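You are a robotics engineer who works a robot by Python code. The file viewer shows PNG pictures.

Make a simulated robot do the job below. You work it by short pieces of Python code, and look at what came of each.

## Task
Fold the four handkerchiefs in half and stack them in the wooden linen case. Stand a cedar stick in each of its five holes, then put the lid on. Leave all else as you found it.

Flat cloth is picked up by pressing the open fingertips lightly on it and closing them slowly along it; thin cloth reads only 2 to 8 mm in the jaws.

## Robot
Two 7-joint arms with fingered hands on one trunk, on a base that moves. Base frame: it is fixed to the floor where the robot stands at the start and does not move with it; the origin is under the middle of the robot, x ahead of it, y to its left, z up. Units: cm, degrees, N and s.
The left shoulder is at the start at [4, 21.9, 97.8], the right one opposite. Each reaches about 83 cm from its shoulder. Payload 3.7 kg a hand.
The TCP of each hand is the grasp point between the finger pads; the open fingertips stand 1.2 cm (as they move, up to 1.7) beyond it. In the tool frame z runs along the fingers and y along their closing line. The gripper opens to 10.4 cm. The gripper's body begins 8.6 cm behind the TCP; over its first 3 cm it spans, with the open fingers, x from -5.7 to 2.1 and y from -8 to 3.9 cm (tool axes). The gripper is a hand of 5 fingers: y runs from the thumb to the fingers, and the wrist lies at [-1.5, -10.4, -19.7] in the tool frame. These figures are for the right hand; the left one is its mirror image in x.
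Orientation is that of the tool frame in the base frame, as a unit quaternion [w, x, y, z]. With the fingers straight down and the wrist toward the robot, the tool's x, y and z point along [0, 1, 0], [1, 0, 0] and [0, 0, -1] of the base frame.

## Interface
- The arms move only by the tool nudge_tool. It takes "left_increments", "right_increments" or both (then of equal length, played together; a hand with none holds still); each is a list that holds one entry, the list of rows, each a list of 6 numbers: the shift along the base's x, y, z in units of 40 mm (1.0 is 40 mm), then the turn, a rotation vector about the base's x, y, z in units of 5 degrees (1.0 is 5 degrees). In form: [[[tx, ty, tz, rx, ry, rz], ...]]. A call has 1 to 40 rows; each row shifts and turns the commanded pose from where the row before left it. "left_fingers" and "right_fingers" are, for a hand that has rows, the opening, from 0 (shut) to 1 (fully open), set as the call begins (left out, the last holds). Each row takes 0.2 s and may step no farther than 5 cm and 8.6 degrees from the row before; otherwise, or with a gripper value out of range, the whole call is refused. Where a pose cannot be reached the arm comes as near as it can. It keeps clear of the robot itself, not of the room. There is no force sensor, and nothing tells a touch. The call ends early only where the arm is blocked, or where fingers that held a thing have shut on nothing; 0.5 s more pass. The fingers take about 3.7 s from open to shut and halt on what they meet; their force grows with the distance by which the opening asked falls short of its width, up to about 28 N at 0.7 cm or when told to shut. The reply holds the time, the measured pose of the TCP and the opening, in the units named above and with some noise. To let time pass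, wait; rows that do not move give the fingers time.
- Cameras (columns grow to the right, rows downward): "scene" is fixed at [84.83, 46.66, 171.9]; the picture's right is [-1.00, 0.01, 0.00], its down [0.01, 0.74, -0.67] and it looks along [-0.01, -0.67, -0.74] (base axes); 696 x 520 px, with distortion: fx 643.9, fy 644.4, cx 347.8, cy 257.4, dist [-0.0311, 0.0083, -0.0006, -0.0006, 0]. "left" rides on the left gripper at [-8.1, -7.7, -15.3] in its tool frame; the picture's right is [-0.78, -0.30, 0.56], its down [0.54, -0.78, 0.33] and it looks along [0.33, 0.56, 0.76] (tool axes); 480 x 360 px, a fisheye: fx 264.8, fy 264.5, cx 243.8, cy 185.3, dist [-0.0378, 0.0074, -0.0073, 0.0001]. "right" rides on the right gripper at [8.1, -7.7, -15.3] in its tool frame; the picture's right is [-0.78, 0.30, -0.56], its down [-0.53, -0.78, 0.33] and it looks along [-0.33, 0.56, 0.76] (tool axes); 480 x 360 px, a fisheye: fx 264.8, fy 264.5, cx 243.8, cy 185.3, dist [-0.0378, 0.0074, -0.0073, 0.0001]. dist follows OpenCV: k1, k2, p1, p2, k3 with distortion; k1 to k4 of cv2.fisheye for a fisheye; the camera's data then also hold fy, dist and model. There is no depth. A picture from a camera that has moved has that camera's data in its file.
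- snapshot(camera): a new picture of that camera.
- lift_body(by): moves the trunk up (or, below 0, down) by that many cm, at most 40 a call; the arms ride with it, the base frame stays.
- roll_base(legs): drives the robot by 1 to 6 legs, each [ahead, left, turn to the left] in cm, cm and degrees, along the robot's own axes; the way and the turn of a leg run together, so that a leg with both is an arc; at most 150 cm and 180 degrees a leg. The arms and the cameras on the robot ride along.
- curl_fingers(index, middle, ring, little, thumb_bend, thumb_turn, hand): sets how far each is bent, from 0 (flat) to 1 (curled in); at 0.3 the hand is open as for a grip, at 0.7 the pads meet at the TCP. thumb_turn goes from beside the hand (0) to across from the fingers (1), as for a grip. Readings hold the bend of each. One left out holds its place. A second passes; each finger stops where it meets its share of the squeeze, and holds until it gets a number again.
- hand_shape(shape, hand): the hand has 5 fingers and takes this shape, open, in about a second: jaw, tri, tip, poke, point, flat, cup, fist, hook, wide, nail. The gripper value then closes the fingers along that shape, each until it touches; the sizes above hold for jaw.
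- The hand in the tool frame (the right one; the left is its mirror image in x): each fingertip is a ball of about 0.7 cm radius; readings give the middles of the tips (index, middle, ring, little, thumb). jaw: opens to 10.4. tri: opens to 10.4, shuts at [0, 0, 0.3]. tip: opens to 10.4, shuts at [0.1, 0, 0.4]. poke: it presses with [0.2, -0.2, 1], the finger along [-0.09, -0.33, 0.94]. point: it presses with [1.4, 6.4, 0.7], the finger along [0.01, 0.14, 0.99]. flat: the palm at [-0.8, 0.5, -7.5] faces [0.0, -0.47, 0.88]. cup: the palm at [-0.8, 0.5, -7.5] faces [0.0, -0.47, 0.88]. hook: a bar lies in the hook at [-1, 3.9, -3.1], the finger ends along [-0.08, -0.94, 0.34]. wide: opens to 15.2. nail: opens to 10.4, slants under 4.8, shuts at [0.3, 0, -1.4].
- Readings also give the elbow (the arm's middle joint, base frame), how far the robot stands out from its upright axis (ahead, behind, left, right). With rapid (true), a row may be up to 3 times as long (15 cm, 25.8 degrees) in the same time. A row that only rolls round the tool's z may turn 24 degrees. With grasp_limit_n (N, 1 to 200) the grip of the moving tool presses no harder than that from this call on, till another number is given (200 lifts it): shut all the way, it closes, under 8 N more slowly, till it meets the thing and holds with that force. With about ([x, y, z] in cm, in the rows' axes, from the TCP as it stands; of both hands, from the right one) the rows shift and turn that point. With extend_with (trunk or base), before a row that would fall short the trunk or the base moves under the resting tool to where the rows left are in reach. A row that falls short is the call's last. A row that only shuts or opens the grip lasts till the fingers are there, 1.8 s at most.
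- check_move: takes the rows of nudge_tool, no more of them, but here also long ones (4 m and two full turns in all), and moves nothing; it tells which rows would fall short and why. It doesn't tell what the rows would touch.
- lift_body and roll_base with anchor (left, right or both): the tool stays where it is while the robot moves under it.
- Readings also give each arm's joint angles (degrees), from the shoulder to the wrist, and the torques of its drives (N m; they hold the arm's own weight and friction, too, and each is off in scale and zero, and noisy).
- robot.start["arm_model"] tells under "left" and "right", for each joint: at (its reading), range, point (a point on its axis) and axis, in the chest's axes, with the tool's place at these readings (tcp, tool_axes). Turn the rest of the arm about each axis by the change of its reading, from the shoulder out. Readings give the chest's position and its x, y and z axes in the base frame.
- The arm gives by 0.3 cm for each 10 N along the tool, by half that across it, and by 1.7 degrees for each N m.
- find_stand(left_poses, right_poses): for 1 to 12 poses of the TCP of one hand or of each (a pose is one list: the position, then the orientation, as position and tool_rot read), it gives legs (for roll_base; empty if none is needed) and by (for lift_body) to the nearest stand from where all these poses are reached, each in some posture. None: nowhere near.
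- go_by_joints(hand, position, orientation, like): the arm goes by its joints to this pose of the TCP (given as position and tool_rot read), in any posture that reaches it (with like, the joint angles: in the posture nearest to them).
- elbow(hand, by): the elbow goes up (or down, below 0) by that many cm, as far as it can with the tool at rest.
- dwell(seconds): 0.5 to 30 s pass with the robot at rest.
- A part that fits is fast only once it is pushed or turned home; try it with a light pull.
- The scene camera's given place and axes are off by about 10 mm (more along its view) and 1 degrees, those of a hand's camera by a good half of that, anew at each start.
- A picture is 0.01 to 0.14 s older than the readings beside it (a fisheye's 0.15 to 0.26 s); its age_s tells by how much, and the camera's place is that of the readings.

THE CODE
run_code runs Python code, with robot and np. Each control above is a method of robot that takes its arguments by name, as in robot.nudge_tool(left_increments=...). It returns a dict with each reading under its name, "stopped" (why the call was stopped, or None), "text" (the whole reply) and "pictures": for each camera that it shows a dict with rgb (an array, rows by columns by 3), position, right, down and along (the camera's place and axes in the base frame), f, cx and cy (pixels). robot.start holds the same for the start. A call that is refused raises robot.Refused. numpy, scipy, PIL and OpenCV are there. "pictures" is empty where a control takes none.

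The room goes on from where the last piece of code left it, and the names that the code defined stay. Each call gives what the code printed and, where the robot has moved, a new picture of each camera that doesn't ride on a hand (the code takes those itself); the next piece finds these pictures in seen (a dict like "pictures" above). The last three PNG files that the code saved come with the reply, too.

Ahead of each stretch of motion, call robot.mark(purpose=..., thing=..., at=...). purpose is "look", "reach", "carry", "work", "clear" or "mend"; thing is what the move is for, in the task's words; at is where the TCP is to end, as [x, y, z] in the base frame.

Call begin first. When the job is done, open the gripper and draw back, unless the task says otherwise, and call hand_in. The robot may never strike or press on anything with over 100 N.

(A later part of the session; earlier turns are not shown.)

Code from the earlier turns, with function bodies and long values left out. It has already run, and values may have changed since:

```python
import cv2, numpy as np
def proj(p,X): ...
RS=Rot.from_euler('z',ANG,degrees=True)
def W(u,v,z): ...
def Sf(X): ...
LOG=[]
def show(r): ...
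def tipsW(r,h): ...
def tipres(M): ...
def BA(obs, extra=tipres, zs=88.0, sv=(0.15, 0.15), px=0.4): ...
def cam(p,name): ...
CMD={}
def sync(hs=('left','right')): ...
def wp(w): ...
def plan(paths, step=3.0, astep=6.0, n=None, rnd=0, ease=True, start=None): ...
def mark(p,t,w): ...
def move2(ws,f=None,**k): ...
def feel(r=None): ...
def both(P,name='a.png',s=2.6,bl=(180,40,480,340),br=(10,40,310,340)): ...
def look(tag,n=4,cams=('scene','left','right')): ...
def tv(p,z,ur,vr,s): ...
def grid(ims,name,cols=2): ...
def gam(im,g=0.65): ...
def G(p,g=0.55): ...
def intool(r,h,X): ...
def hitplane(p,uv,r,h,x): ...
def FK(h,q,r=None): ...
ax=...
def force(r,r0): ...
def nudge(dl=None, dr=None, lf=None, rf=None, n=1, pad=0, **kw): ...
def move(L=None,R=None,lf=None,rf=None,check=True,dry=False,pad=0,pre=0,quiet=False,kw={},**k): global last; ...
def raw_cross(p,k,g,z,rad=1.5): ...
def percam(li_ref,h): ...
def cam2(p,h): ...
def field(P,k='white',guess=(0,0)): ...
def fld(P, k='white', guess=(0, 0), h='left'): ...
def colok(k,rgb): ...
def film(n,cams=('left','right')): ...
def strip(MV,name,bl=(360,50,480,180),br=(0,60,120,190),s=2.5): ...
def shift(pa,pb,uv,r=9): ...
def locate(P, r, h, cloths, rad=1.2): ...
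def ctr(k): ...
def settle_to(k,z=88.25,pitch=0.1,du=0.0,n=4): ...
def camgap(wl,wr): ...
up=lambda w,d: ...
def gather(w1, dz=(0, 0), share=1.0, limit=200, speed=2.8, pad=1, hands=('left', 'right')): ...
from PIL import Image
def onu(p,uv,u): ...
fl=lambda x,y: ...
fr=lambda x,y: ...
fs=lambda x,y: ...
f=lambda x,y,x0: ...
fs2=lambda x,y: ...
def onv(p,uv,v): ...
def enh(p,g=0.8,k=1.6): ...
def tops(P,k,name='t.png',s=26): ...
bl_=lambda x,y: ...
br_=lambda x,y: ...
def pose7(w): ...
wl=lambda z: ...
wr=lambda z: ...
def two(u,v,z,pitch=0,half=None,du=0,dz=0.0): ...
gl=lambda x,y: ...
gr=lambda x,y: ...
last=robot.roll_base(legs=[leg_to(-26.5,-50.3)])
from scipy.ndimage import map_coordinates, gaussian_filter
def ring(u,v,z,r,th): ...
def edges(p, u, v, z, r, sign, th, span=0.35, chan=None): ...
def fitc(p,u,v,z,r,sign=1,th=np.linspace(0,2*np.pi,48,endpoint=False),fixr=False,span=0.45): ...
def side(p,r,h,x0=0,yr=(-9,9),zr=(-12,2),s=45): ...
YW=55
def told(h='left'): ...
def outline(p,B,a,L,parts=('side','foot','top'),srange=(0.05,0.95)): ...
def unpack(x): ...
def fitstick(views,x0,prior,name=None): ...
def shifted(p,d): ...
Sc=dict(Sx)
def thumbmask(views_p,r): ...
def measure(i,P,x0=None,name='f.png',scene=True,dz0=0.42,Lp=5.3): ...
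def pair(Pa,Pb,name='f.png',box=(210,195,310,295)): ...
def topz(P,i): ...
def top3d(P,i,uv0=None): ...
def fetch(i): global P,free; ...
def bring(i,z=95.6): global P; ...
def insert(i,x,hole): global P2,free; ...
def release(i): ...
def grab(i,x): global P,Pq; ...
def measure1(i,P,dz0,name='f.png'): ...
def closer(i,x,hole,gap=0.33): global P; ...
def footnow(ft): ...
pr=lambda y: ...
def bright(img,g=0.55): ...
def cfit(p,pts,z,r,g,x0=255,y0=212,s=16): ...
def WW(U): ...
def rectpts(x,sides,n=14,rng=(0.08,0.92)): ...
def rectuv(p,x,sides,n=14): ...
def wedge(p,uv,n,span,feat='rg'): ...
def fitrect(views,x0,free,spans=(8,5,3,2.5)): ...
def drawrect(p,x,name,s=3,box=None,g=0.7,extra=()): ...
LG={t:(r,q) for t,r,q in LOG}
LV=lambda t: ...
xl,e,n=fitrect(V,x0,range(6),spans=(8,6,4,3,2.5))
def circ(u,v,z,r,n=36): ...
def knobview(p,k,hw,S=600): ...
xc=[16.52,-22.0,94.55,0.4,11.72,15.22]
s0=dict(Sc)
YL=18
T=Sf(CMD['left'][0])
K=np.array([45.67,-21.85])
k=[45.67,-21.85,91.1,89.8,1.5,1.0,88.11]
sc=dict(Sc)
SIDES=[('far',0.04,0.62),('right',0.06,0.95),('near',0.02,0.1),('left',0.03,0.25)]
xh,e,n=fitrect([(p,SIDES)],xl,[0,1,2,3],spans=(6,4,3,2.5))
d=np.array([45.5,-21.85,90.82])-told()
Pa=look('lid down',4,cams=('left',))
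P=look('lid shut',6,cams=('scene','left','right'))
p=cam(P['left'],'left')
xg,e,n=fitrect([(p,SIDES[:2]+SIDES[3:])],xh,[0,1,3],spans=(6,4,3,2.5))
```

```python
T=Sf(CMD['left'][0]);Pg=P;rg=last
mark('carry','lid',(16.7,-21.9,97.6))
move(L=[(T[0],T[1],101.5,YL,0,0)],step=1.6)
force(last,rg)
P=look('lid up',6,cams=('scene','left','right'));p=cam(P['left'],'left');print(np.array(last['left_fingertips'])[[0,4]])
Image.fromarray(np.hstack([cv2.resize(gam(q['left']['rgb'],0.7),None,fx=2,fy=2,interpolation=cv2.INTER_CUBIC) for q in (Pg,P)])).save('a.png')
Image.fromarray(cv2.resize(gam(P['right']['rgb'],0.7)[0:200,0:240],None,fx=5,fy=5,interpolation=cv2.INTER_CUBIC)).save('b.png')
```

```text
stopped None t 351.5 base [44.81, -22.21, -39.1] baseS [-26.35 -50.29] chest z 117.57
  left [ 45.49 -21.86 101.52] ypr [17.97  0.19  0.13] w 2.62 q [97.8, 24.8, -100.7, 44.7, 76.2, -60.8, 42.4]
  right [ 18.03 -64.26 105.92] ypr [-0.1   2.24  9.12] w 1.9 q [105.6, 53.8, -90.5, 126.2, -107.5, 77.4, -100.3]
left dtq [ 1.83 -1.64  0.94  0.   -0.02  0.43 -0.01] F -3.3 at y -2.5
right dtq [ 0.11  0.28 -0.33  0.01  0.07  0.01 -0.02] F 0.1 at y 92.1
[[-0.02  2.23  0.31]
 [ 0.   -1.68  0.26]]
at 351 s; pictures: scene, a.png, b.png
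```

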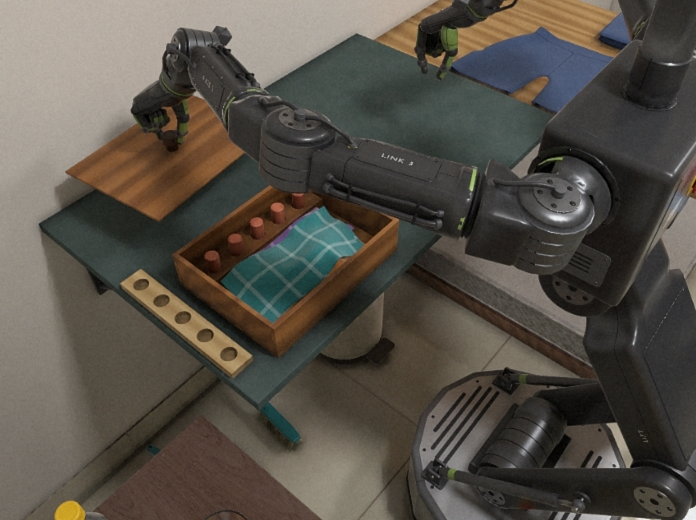

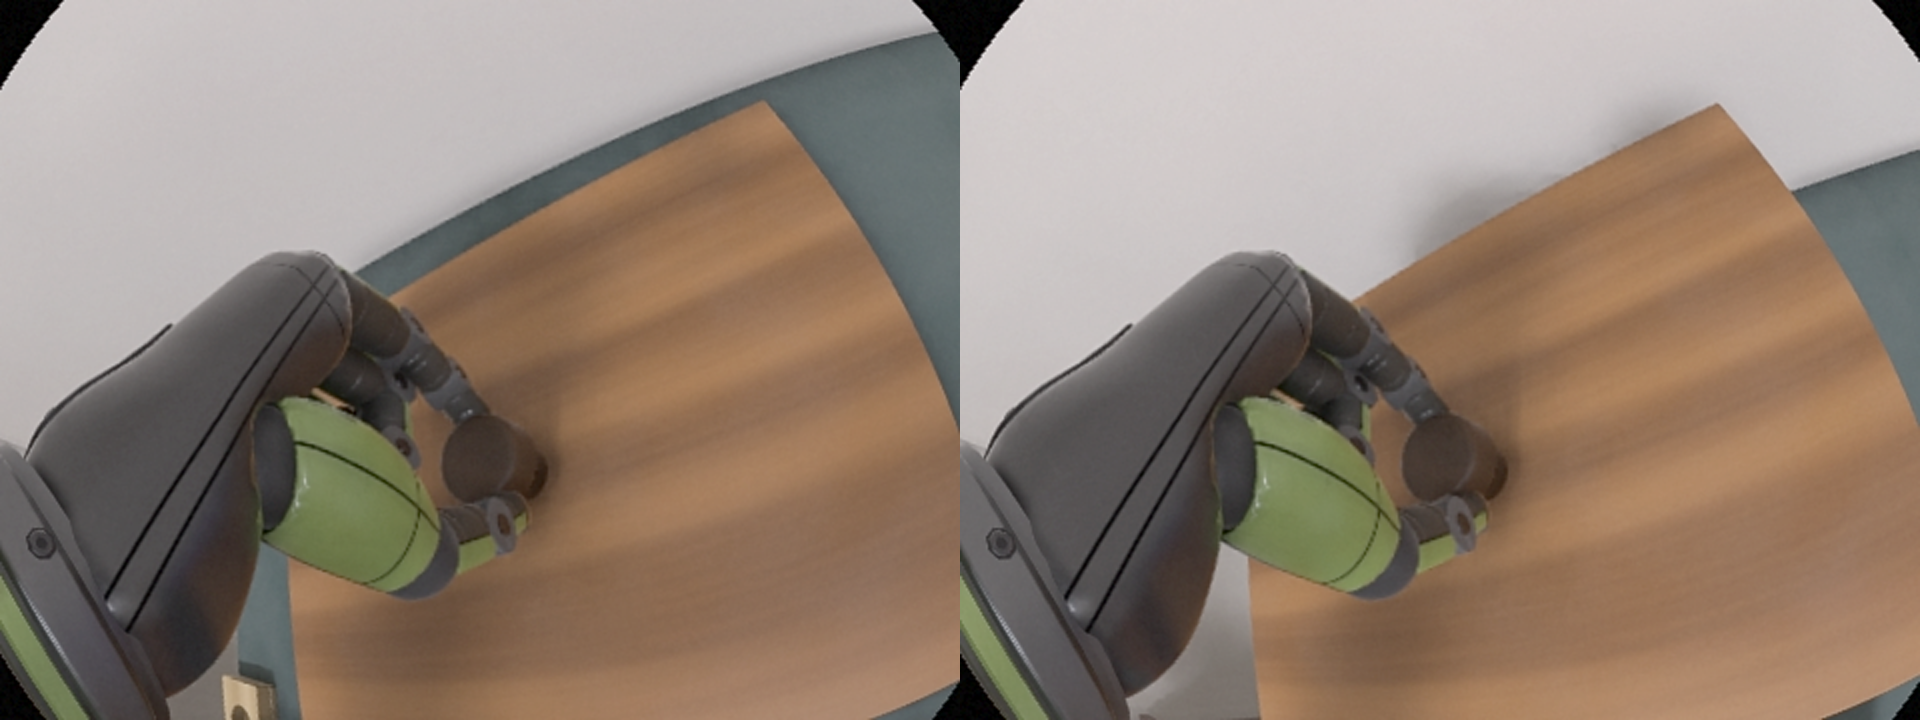

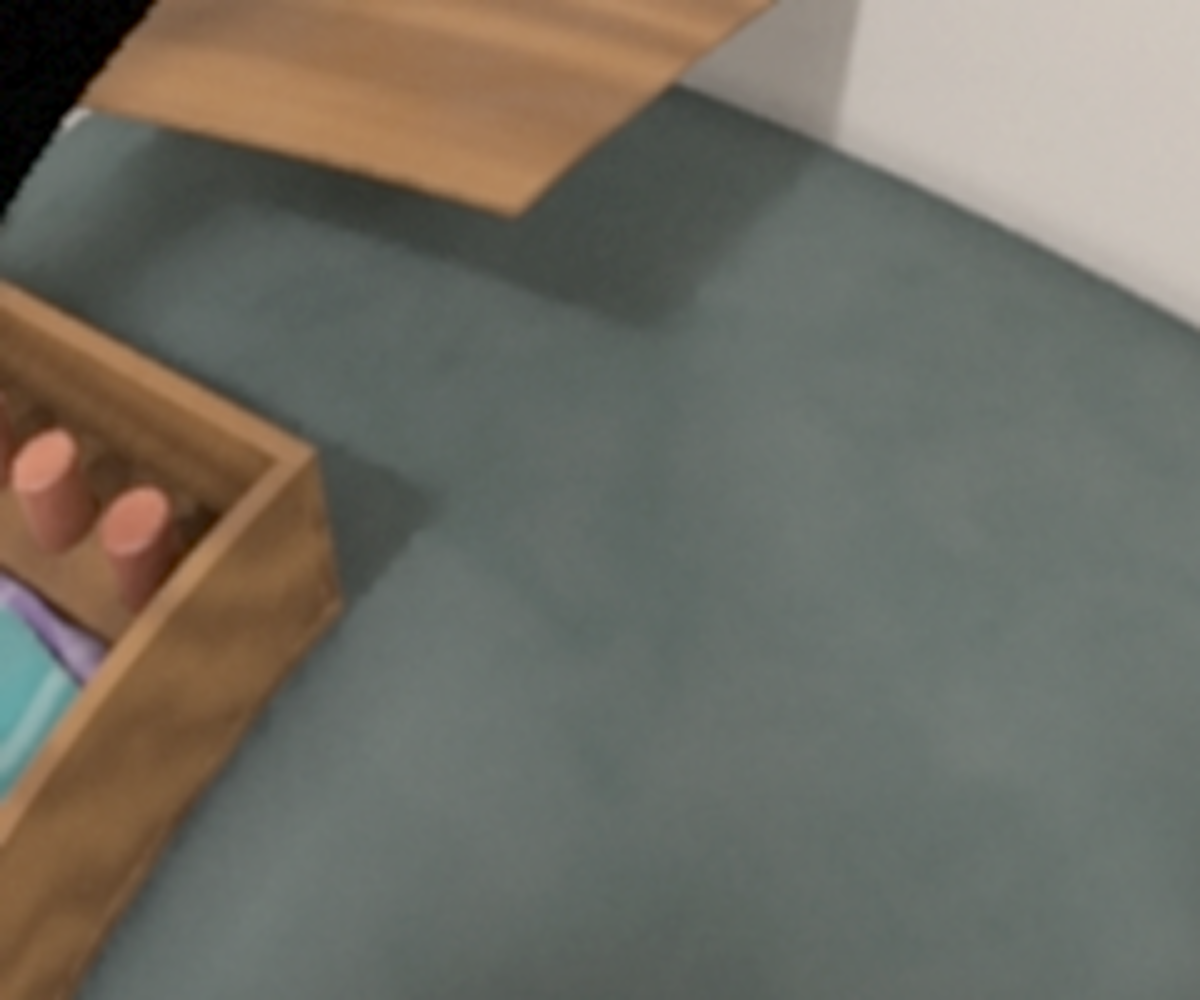

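```python
from scipy.spatial.transform import Rotation as Rot
def rectpts(x,sides,n=14,rng=(0.08,0.92)):
    cu,cv_,z,yaw,a,b=x[:6];tu,tv_=(x[6],x[7]) if len(x)>6 else (0,0)
    Rm=(Rot.from_rotvec(np.radians([tu,tv_,0]))*Rot.from_euler('z',yaw,degrees=True)).as_matrix()
    Q=[];N=[]
    for sd in sides:
        r_=rng
        if isinstance(sd,tuple): sd,r_=sd[0],sd[1:]
        for t in np.linspace(*r_,n):
            t=2*t-1
            q,nn={'far':((a,b*t),(1,0)),'near':((-a,b*t),(-1,0)),'left':((a*t,b),(0,1)),'right':((a*t,-b),(0,-1))}[sd]
            Q.append(Rm@np.r_[q,0]+[cu,cv_,z]);N.append(Rm@np.r_[nn,0])
    return np.array(Q),np.array(N)
def wedge(p,uv,n,span):
    a=p['rgb'].astype(float);s=np.arange(-span,span+.01,0.25);q=uv[None]+s[:,None,None]*n[None]
    I=np.stack([map_coordinates(a[...,k],[q[...,1],q[...,0]],order=3,mode='nearest') for k in range(3)],-1)
    F=I@[0.4,0.5,0.1]
    g=np.abs(np.gradient(gaussian_filter(F,(2,0),mode='nearest'),axis=0));out=np.zeros(len(uv));w=np.zeros(len(uv))
    H,Wd=a.shape[:2]
    for j in range(len(uv)):
        i=int(np.argmax(g[:,j]))
        if 1<i<len(s)-2 and 3<uv[j,0]<Wd-3 and 2<uv[j,1]<H-3:
            out[j]=s[i]+0.25*0.5*(g[i-1,j]-g[i+1,j])/(g[i-1,j]-2*g[i,j]+g[i+1,j])
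            ci=I[max(i-10,0),j]
            w[j]=min(g[i,j]/2,1)*(ci[0]>1.2*ci[1])
    return uv+out[:,None]*n,w
SL=[('far',0.04,0.55),('right',0.1,0.95),('near',0.045,0.095),('left',0.03,0.2)]
def S_(P): 
    q=dict(Sc);q['rgb']=P['scene']['rgb'];return q
pg=cam(Pg['left'],'left')
a0,e,n=fitrect([(pg,SL)],np.r_[xg,0,0],[0,1,2,3,6,7],spans=(5,3,2.5));print('left, on table',a0.round(2),e,n)
ah,e,n=fitrect([(cam(LOG[-4][2]['left'],'left'),SIDES)],np.r_[xh,0,0],[0,1,2,3,6,7],spans=(5,3,2.5));print('left, hover',LOG[-4][0],ah.round(2),e,n)
x1=np.r_[xg,0,0];x1[2]+=10.7
a1,e,n=fitrect([(p,SL)],x1,[0,1,2,3,6,7],spans=(6,4,3,2.5));print('left, up',a1.round(2),e,n)
drawrect(p,a1,'a.png',3)
drawrect(S_(P),a1,'b.png',5,(50,80,330,290),extra=[(xc,(0,200,255))])
drawrect(cam(P['right'],'right'),a1,'c.png',6,(0,0,200,160),extra=[(xc,(0,200,255))])
```

```text
left, on table [ 45.57 -21.79  88.17   6.07  11.7   15.2    0.57  -0.39] 0.0607312537667414 41
left, hover lid hover [ 45.52 -21.87  88.27   6.01  11.7   15.2    0.57  -0.51] 0.06987696676047539 44
left, up [ 45.55 -21.76  98.9    7.3   11.7   15.2    0.59   0.55] 0.07421958206955194 38
at 351 s; pictures: a.png, b.png, c.png
```

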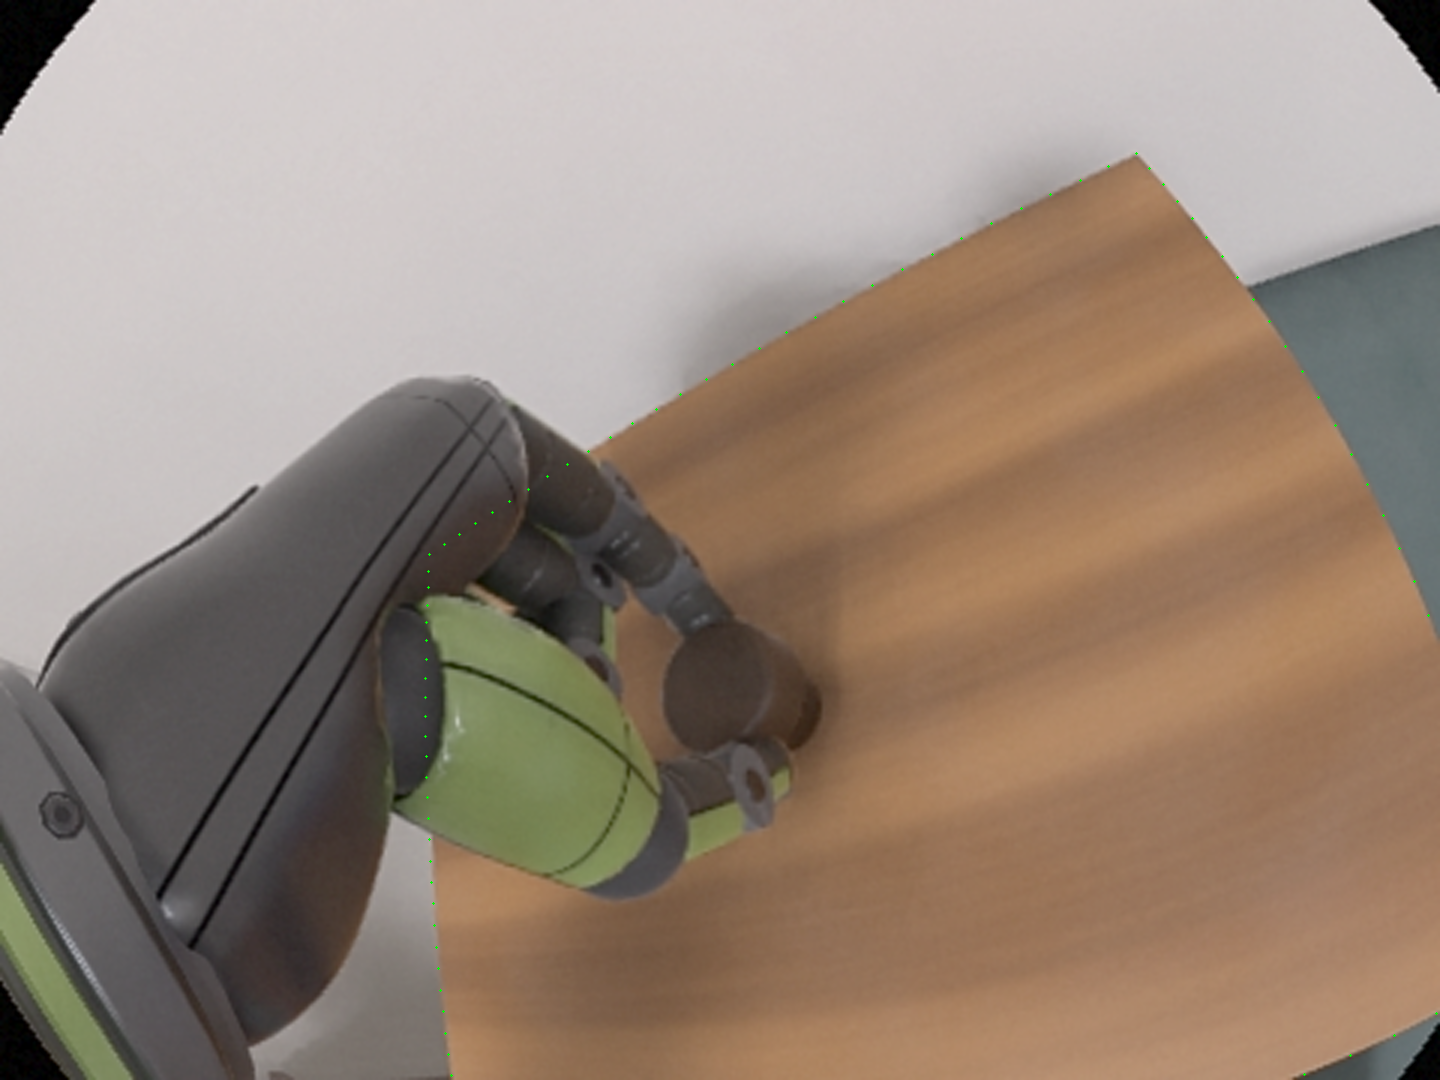

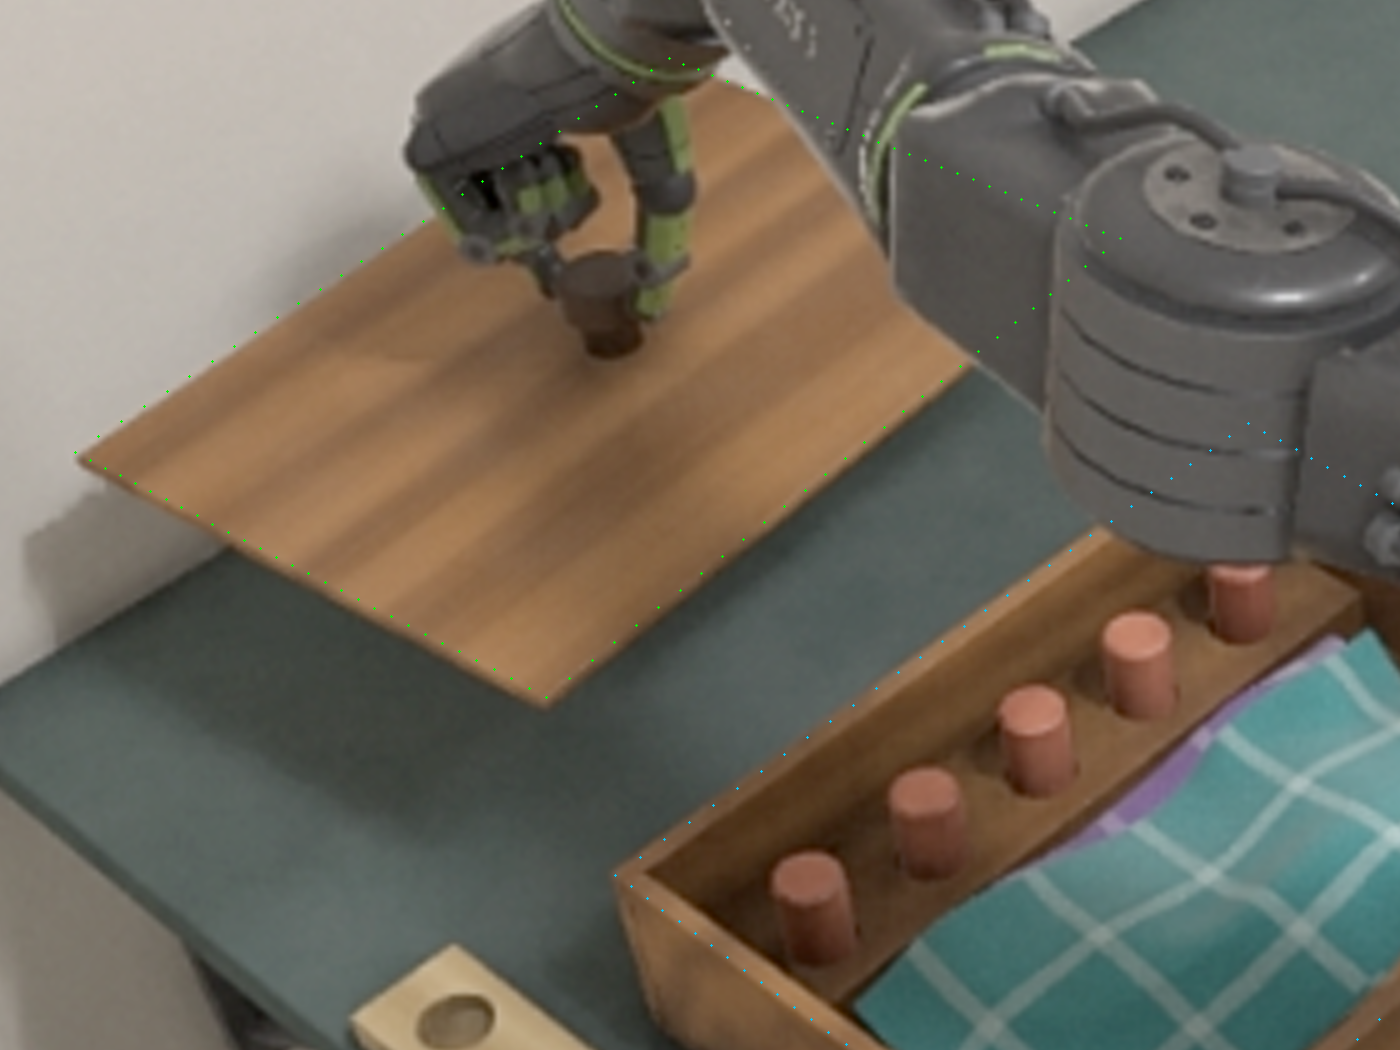

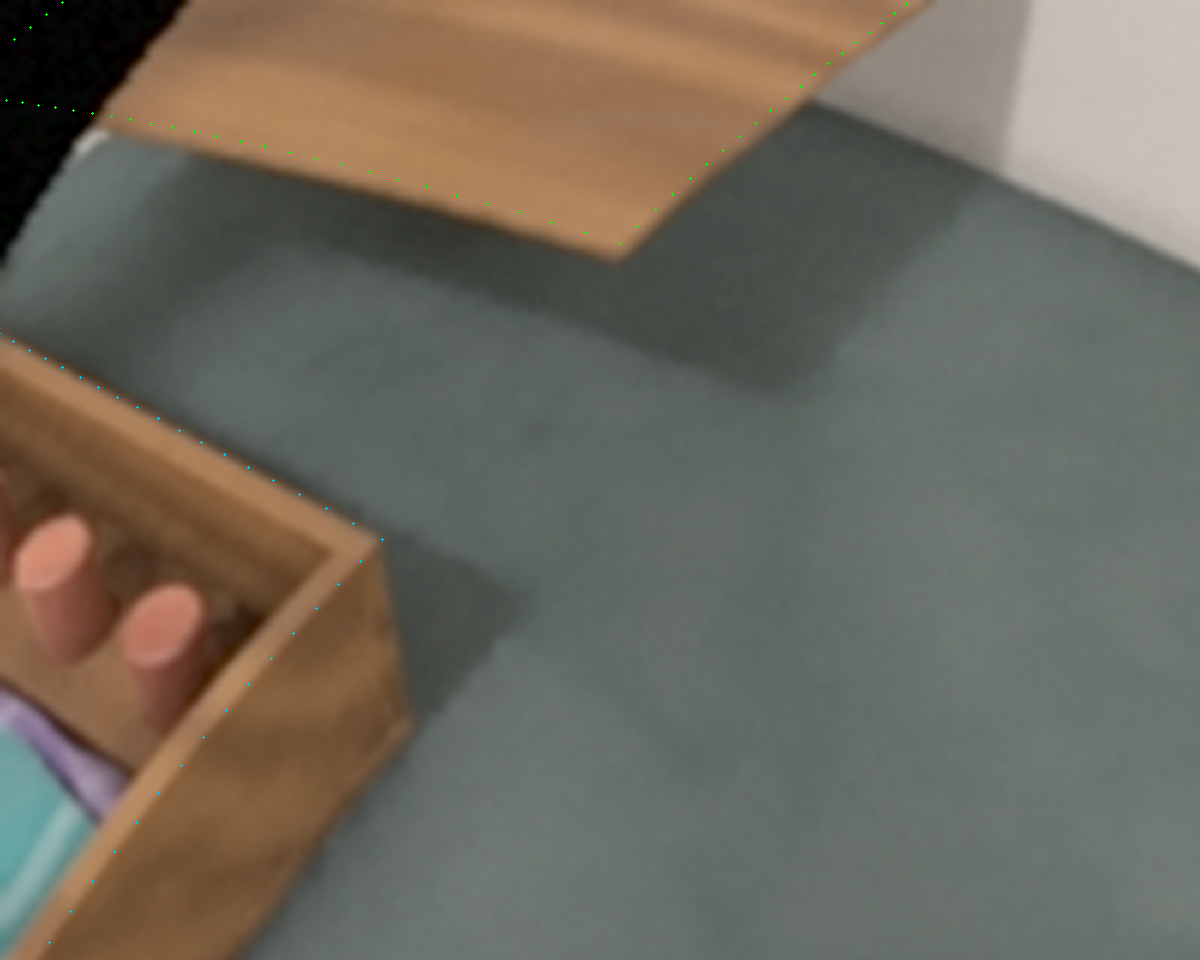

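```python
c0,R0=CMD['left']
def srot(v): return Rot.from_rotvec(RS.apply(np.radians(v)))
R1=srot([0,0,-6.4])*srot([0,-0.9,0])*R0
tgt=np.array([16.65,-21.95])
move(L=[(W(tgt[0]+1.0,tgt[1],101.5),R1),(W(tgt[0],tgt[1],99.3),R1)],step=2.0,rnd=1.5,pad=1)
P=look('lid over',8,cams=('scene','left','right'));p=cam(P['left'],'left');print(np.array(last['left_fingertips'])[[0,4]])
T=told();x1=np.r_[T+[0.06,0.1,-2.62],0.9,11.7,15.2,0.57,-0.4]
a1,e,n=fitrect([(p,SL)],x1,[0,1,2,3,6,7],spans=(6,4,3,2.5));print('left',a1.round(2),e,n)
xs=np.r_[a1[:3],a1[3]-0.4,11.7,15.2,a1[6]-0.57,a1[7]+0.4]
xcz=np.array(xc,float);xcz[2]=xs[2]
drawrect(p,a1,'a.png',2)
drawrect(S_(P),xs,'b.png',5,(150,140,420,370),extra=[(xc,(0,200,255))])
drawrect(cam(P['right'],'right'),xs,'c.png',7,(0,30,130,220),extra=[(xc,(0,200,255))])
```

```text
stopped None t 355.6 base [44.81, -22.21, -39.1] baseS [-26.35 -50.29] chest z 117.52
  left [ 16.67 -21.94  99.32] ypr [11.58 -1.1  -0.39] w 2.62 q [108.1, 70.9, -107.2, 130.9, 57.5, -74.2, 76.2]
  right [ 17.99 -64.19 105.91] ypr [-0.1   2.19  8.96] w 1.9 q [105.5, 53.6, -90.6, 125.9, -107.4, 77.3, -100.5]
[[-0.02  2.23  0.31]
 [ 0.   -1.68  0.26]]
left [ 17.03 -21.8   96.68  -0.18  11.7   15.2   -0.28   0.16] 0.07060411715738678 40
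at 356 s; pictures: scene, a.png, b.png, c.png
```

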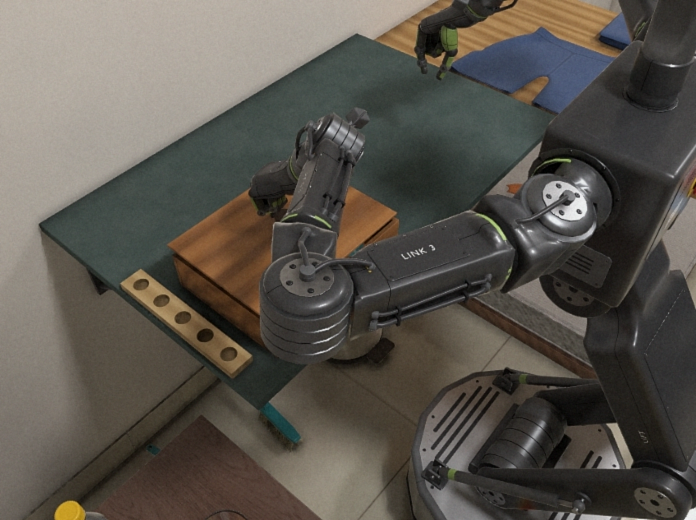

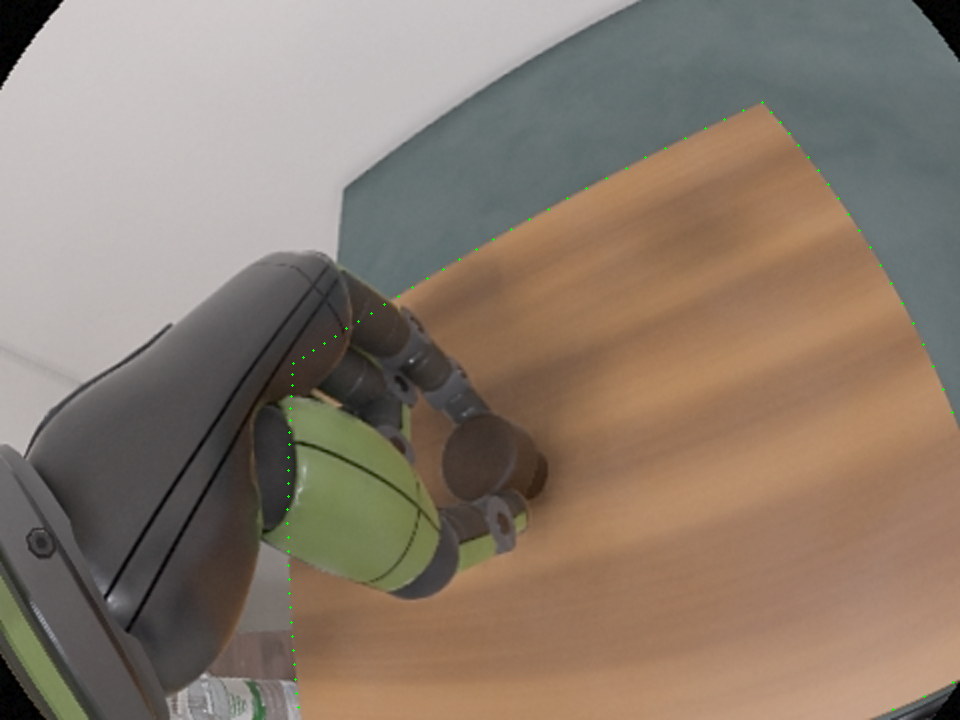

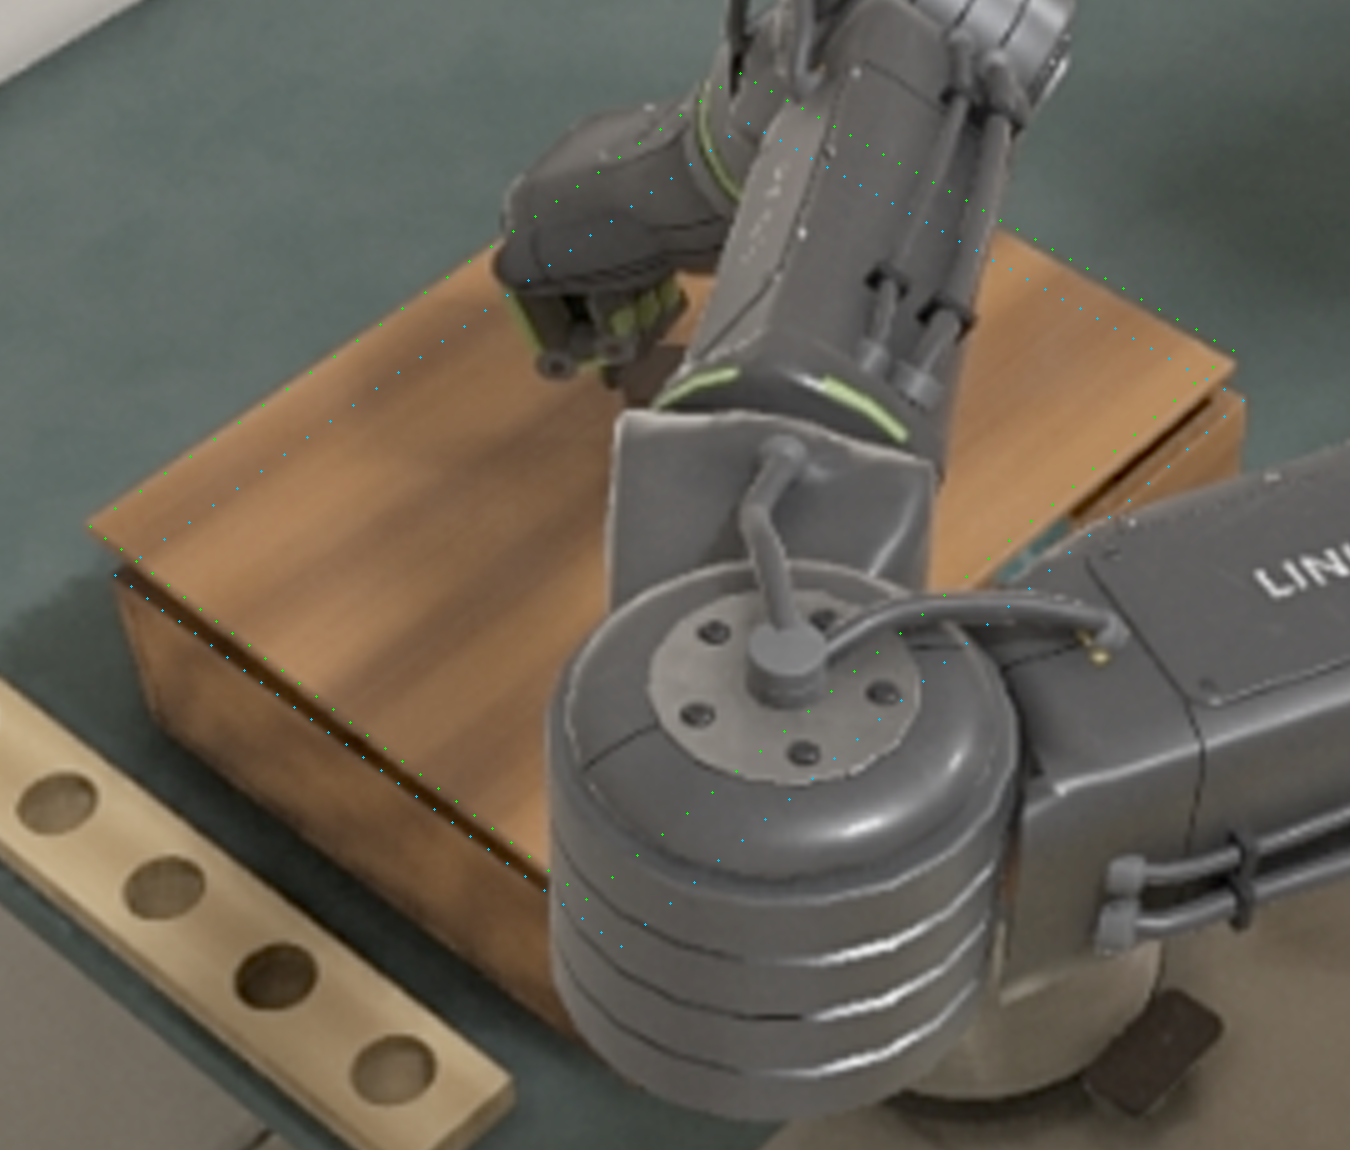

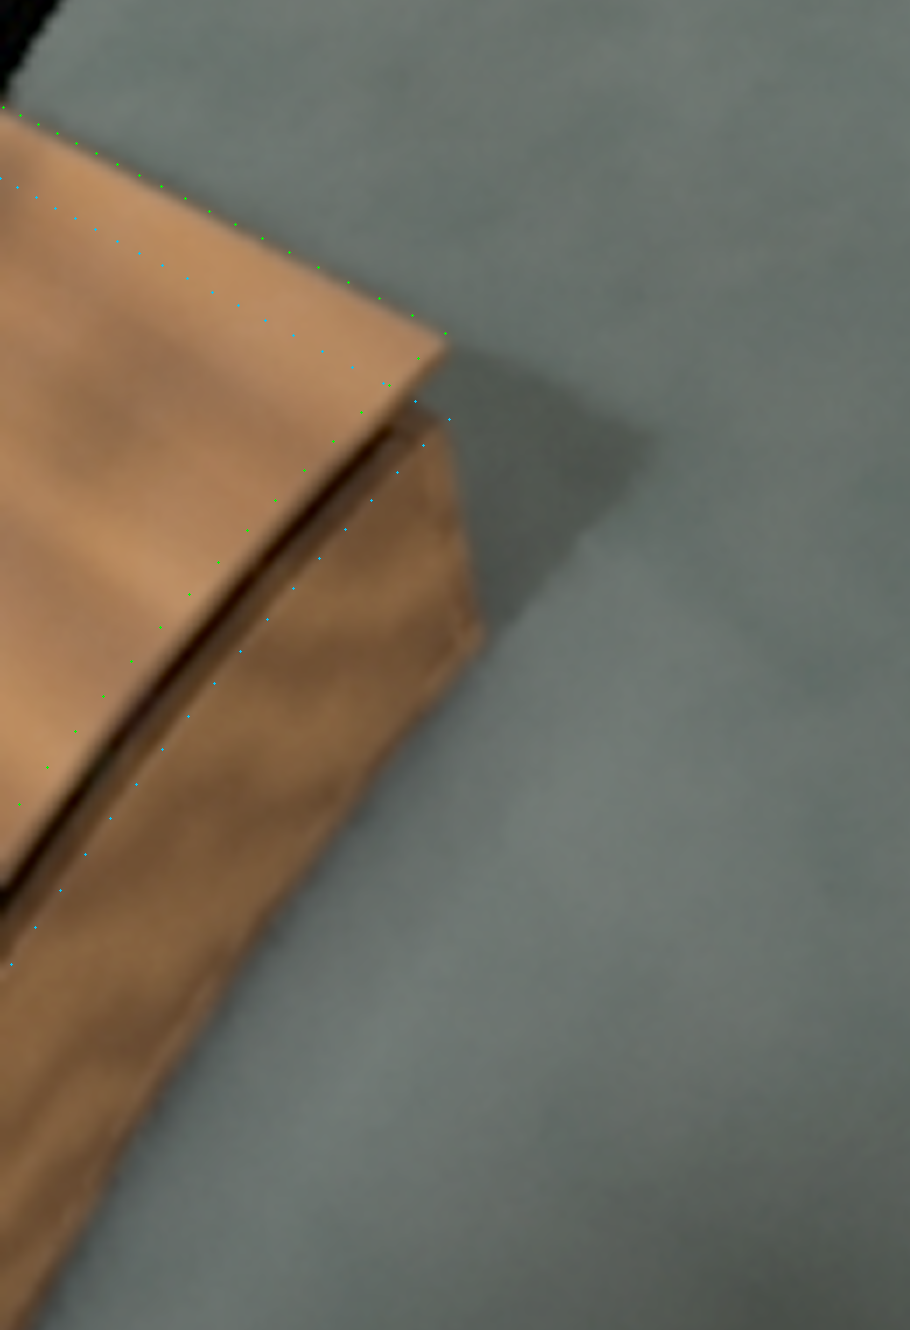

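```python
def segpts(x,sd,t0,t1,inset=0,dz=0,n=16):
    y=np.array(x,float).copy();y[4]-=inset;y[5]-=inset;y[2]+=dz
    return rectpts(y,[(sd,t0,t1)],n)
def seguv(p,x,seg):
    Q,N=segpts(x,*seg);uv=proj(p,WW(Q));Tn=np.c_[-N[:,1],N[:,0],0*N[:,2]]
    t=proj(p,WW(Q+0.1*Tn))-uv;t/=np.linalg.norm(t,axis=1)[:,None];nn=np.c_[t[:,1],-t[:,0]]
    o=proj(p,WW(Q+0.1*N))-uv;nn*=np.sign(np.sum(nn*o,1))[:,None]
    return uv,nn
def segoff(p,x,seg,sgn=0,span=3,parts=2,ch=(0.5,0.4,0.1),plot=None):
    # mean profile across the edge, in a few parts along it -> edge points
    sd,t0,t1=seg[:3];out=[]
    for k in range(parts):
        sg=(sd,t0+(t1-t0)*k/parts,t0+(t1-t0)*(k+1)/parts)+tuple(seg[3:])
        uv,n=seguv(p,x,sg);s=np.arange(-span,span+.01,0.1);q=uv[None]+s[:,None,None]*n[None]
        a=p['rgb'].astype(float)@np.array(ch);F=map_coordinates(a,[q[...,1],q[...,0]],order=3,mode='nearest').mean(1)
        g=np.gradient(gaussian_filter(F,2,mode='nearest'));g=np.abs(g) if sgn==0 else g*sgn;i=int(np.argmax(g))
        out.append((sg,uv+s[i]*n,n,s[i],g[i]*10))
        if plot is not None: plot.append((sg,s,F))
    return out
wall=0.85
CS=[(('right',0.05,0.75,0,0),0),(('right',0.08,0.92,wall,0),1),(('far',0.08,0.92,wall,0),1),(('left',0.08,0.92,0,0),-1),(('near',0.08,0.92,0,0),-1),(('near',0.05,0.2,wall,0),1),(('left',0.75,0.92,wall,0),1),(('far',0.02,0.12,0,0),0)]
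up=S_(LG['lid up'][1]) if 'lid up' in LG else None
LG={t:(r,q) for t,r,q in LOG};up=S_(LG['lid up'][1])
for nm,pp,L_ in(('S0',s0,CS),('up',up,[(('far',0.3,0.95,0,0),-1),(('far',0.3,0.92,wall,0),1),(('left',0.08,0.92,0,0),-1),(('left',0.08,0.92,wall,0),1),(('near',0.08,0.92,0,0),-1),(('near',0.08,0.92,wall,0),1)])):
    for seg,sg in L_:
        o=segoff(pp,xc,seg,sg,span=2,parts=3);print(nm,seg,[(round(a[3],1),round(a[4])) for a in o])
```

```text
S0 ('right', 0.05, 0.75, 0, 0) [(np.float64(0.3), 53), (np.float64(0.3), 51), (np.float64(0.3), 48)]
S0 ('right', 0.08, 0.92, 0.85, 0) [(np.float64(0.8), 47), (np.float64(0.8), 42), (np.float64(0.7), 44)]
S0 ('far', 0.08, 0.92, 0.85, 0) [(np.float64(0.7), 26), (np.float64(0.8), 27), (np.float64(0.8), 26)]
S0 ('left', 0.08, 0.92, 0, 0) [(np.float64(0.5), 38), (np.float64(0.5), 36), (np.float64(0.5), 36)]
S0 ('near', 0.08, 0.92, 0, 0) [(np.float64(0.4), 28), (np.float64(0.4), 26), (np.float64(0.4), 24)]
S0 ('near', 0.05, 0.2, 0.85, 0) [(np.float64(0.5), 61), (np.float64(0.5), 63), (np.float64(0.4), 58)]
S0 ('left', 0.75, 0.92, 0.85, 0) [(np.float64(1.0), 24), (np.float64(1.0), 42), (np.float64(0.9), 51)]
S0 ('far', 0.02, 0.12, 0, 0) [(np.float64(0.6), 13), (np.float64(-1.1), 6), (np.float64(-1.2), 6)]
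up ('far', 0.3, 0.95, 0, 0) [(np.float64(0.7), 31), (np.float64(0.8), 15), (np.float64(0.9), 11)]
up ('far', 0.3, 0.92, 0.85, 0) [(np.float64(0.7), 28), (np.float64(0.7), 24), (np.float64(0.9), 18)]
up ('left', 0.08, 0.92, 0, 0) [(np.float64(0.5), 34), (np.float64(0.5), 29), (np.float64(0.4), 21)]
up ('left', 0.08, 0.92, 0.85, 0) [(np.float64(0.9), 21), (np.float64(0.9), 47), (np.float64(0.9), 55)]
up ('near', 0.08, 0.92, 0, 0) [(np.float64(0.4), 28), (np.float64(0.3), 15), (np.float64(0.4), 19)]
up ('near', 0.08, 0.92, 0.85, 0) [(np.float64(0.5), 36), (np.float64(-1.2), 3), (np.float64(0.6), 24)]
at 356 s; pictures: none, as the robot has not moved
```

```python
xc=np.array([16.55,-21.98,94.55,0.4,11.8,15.3,0,0]);wall=0.78
ru=cam(LG['lid up'][1]['right'],'right');rn=cam(P['right'],'right');sn=S_(P)
def rep(nm,pp,x,L_,span=2.5,parts=3):
    for seg,sg in L_:
        o=segoff(pp,x,seg,sg,span=span,parts=parts);print(nm,seg,[(float(round(a[3],2)),round(a[4])) for a in o])
rep('ru',ru,xc,[(('far',0.03,0.5,0,0),-1),(('far',0.05,0.5,wall,0),1),(('right',0.3,0.95,0,0),-1),(('right',0.3,0.92,wall,0),1),(('right',0.2,0.95,0,-7.55),-1)])
rep('rn',rn,xc,[(('right',0.3,0.95,0,0),0),(('right',0.3,0.92,wall,0),1),(('right',0.2,0.95,0,-7.55),-1)])
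import matplotlib;matplotlib.use('Agg');import matplotlib.pyplot as plt
xs=np.array([16.8,-21.85,96.55,0.0,11.8,15.3,0,0])
fig,ax=plt.subplots(2,4,figsize=(18,9));ax=ax.ravel()
for a,(pp,x,seg,nm) in zip(ax,[(sn,xs,('far',0.55,0.95,0,0),'scene far'),(sn,xs,('right',0.05,0.42,0,0),'scene right'),(sn,xs,('left',0.3,0.95,0,0),'scene left'),(sn,xs,('near',0.05,0.28,0,0),'scene near'),(rn,xs,('far',0.03,0.55,0,0),'R far'),(rn,xs,('right',0.3,0.9,0,0),'R right'),(ru,xc,('far',0.03,0.5,0,0),'Ru case far'),(ru,xc,('right',0.3,0.95,0,0),'Ru case right')]):
    pl_=[];segoff(pp,x,seg,0,span=10,parts=3,plot=pl_)
    for sg,s,F in pl_: a.plot(s,F,label='%.2f'%sg[1])
    a.set_title(nm);a.grid();a.legend()
plt.tight_layout();plt.savefig('a.png',dpi=80);plt.close()
```

```text
ru ('far', 0.03, 0.5, 0, 0) [(-1.0, 33), (-0.9, 38), (-0.9, 41)]
ru ('far', 0.05, 0.5, 0.78, 0) [(-1.3, 19), (-1.3, 20), (-1.3, 21)]
ru ('right', 0.3, 0.95, 0, 0) [(-0.3, 13), (-0.3, 26), (-0.3, 24)]
ru ('right', 0.3, 0.92, 0.78, 0) [(-0.7, 3), (-0.6, 23), (-0.7, 42)]
ru ('right', 0.2, 0.95, 0, -7.55) [(-2.1, 9), (-2.0, 8), (-1.9, 7)]
rn ('right', 0.3, 0.95, 0, 0) [(-1.3, 9), (-1.2, 22), (-1.1, 18)]
rn ('right', 0.3, 0.92, 0.78, 0) [(-0.7, 7), (-0.7, 17), (-0.7, 17)]
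rn ('right', 0.2, 0.95, 0, -7.55) [(-2.1, 8), (-2.1, 8), (-2.0, 7)]
Traceback (most recent call last):
  File "code177", line 8, in <module>
    import matplotlib;matplotlib.use('Agg');import matplotlib.pyplot as plt
    ^^^^^^^^^^^^^^^^^
ModuleNotFoundError: No module named 'matplotlib'
at 356 s; pictures: none, as the robot has not moved
```

```python
xs=np.array([16.8,-21.85,96.55,0.0,11.8,15.3,0,0])
def profiles(items,name,span=10):
    Wd,H=450,400;cols=4;rows=(len(items)+cols-1)//cols;im=np.full((rows*H,cols*Wd,3),255,np.uint8)
    for k,(pp,x,seg,nm) in enumerate(items):
        ox,oy=(k%cols)*Wd,(k//cols)*H;pl_=[];segoff(pp,x,seg,0,span=span,parts=3,plot=pl_)
        X=lambda s:ox+Wd/2+s*(Wd/2-15)/span
        for s in range(-span,span+1):
            cv2.line(im,(int(X(s)),oy+30),(int(X(s)),oy+H-25),(120,120,120) if s==0 else (220,220,220),1)
            if s%2==0: cv2.putText(im,str(s),(int(X(s))-7,oy+H-8),0,0.45,(0,0,0),1)
        for (sg,s,F),col in zip(pl_,[(255,0,0),(0,160,0),(0,0,255)]):
            cv2.polylines(im,[np.c_[X(s),oy+H-25-F*2.2].astype(np.int32)],False,col,1,cv2.LINE_AA)
        cv2.putText(im,nm,(ox+20,oy+20),0,0.6,(0,0,0),1)
    Image.fromarray(im).save(name)
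profiles([(sn,xs,('far',0.55,0.95,0,0),'scene far'),(sn,xs,('right',0.05,0.42,0,0),'scene right'),(sn,xs,('left',0.3,0.95,0,0),'scene left'),(sn,xs,('near',0.05,0.28,0,0),'scene near'),(rn,xs,('far',0.03,0.55,0,0),'R far'),(rn,xs,('right',0.3,0.9,0,0),'R right'),(ru,xc,('far',0.03,0.5,0,0),'Ru case far'),(ru,xc,('right',0.3,0.95,0,0),'Ru case right')],'a.png')
x0t=np.array([45.6,-21.76,88.11,5.58,11.8,15.3,0,0])
profiles([(s0,x0t,('far',0.1,0.9,0,0),'table far'),(S_(LG['s3 near'][1]),x0t,('right',0.5,0.92,0,0),'table right'),(s0,x0t,('left',0.1,0.9,0,0),'table left'),(s0,x0t,('near',0.02,0.12,0,0),'table near')],'b.png')
```

```text
at 356 s; pictures: a.png, b.png
```

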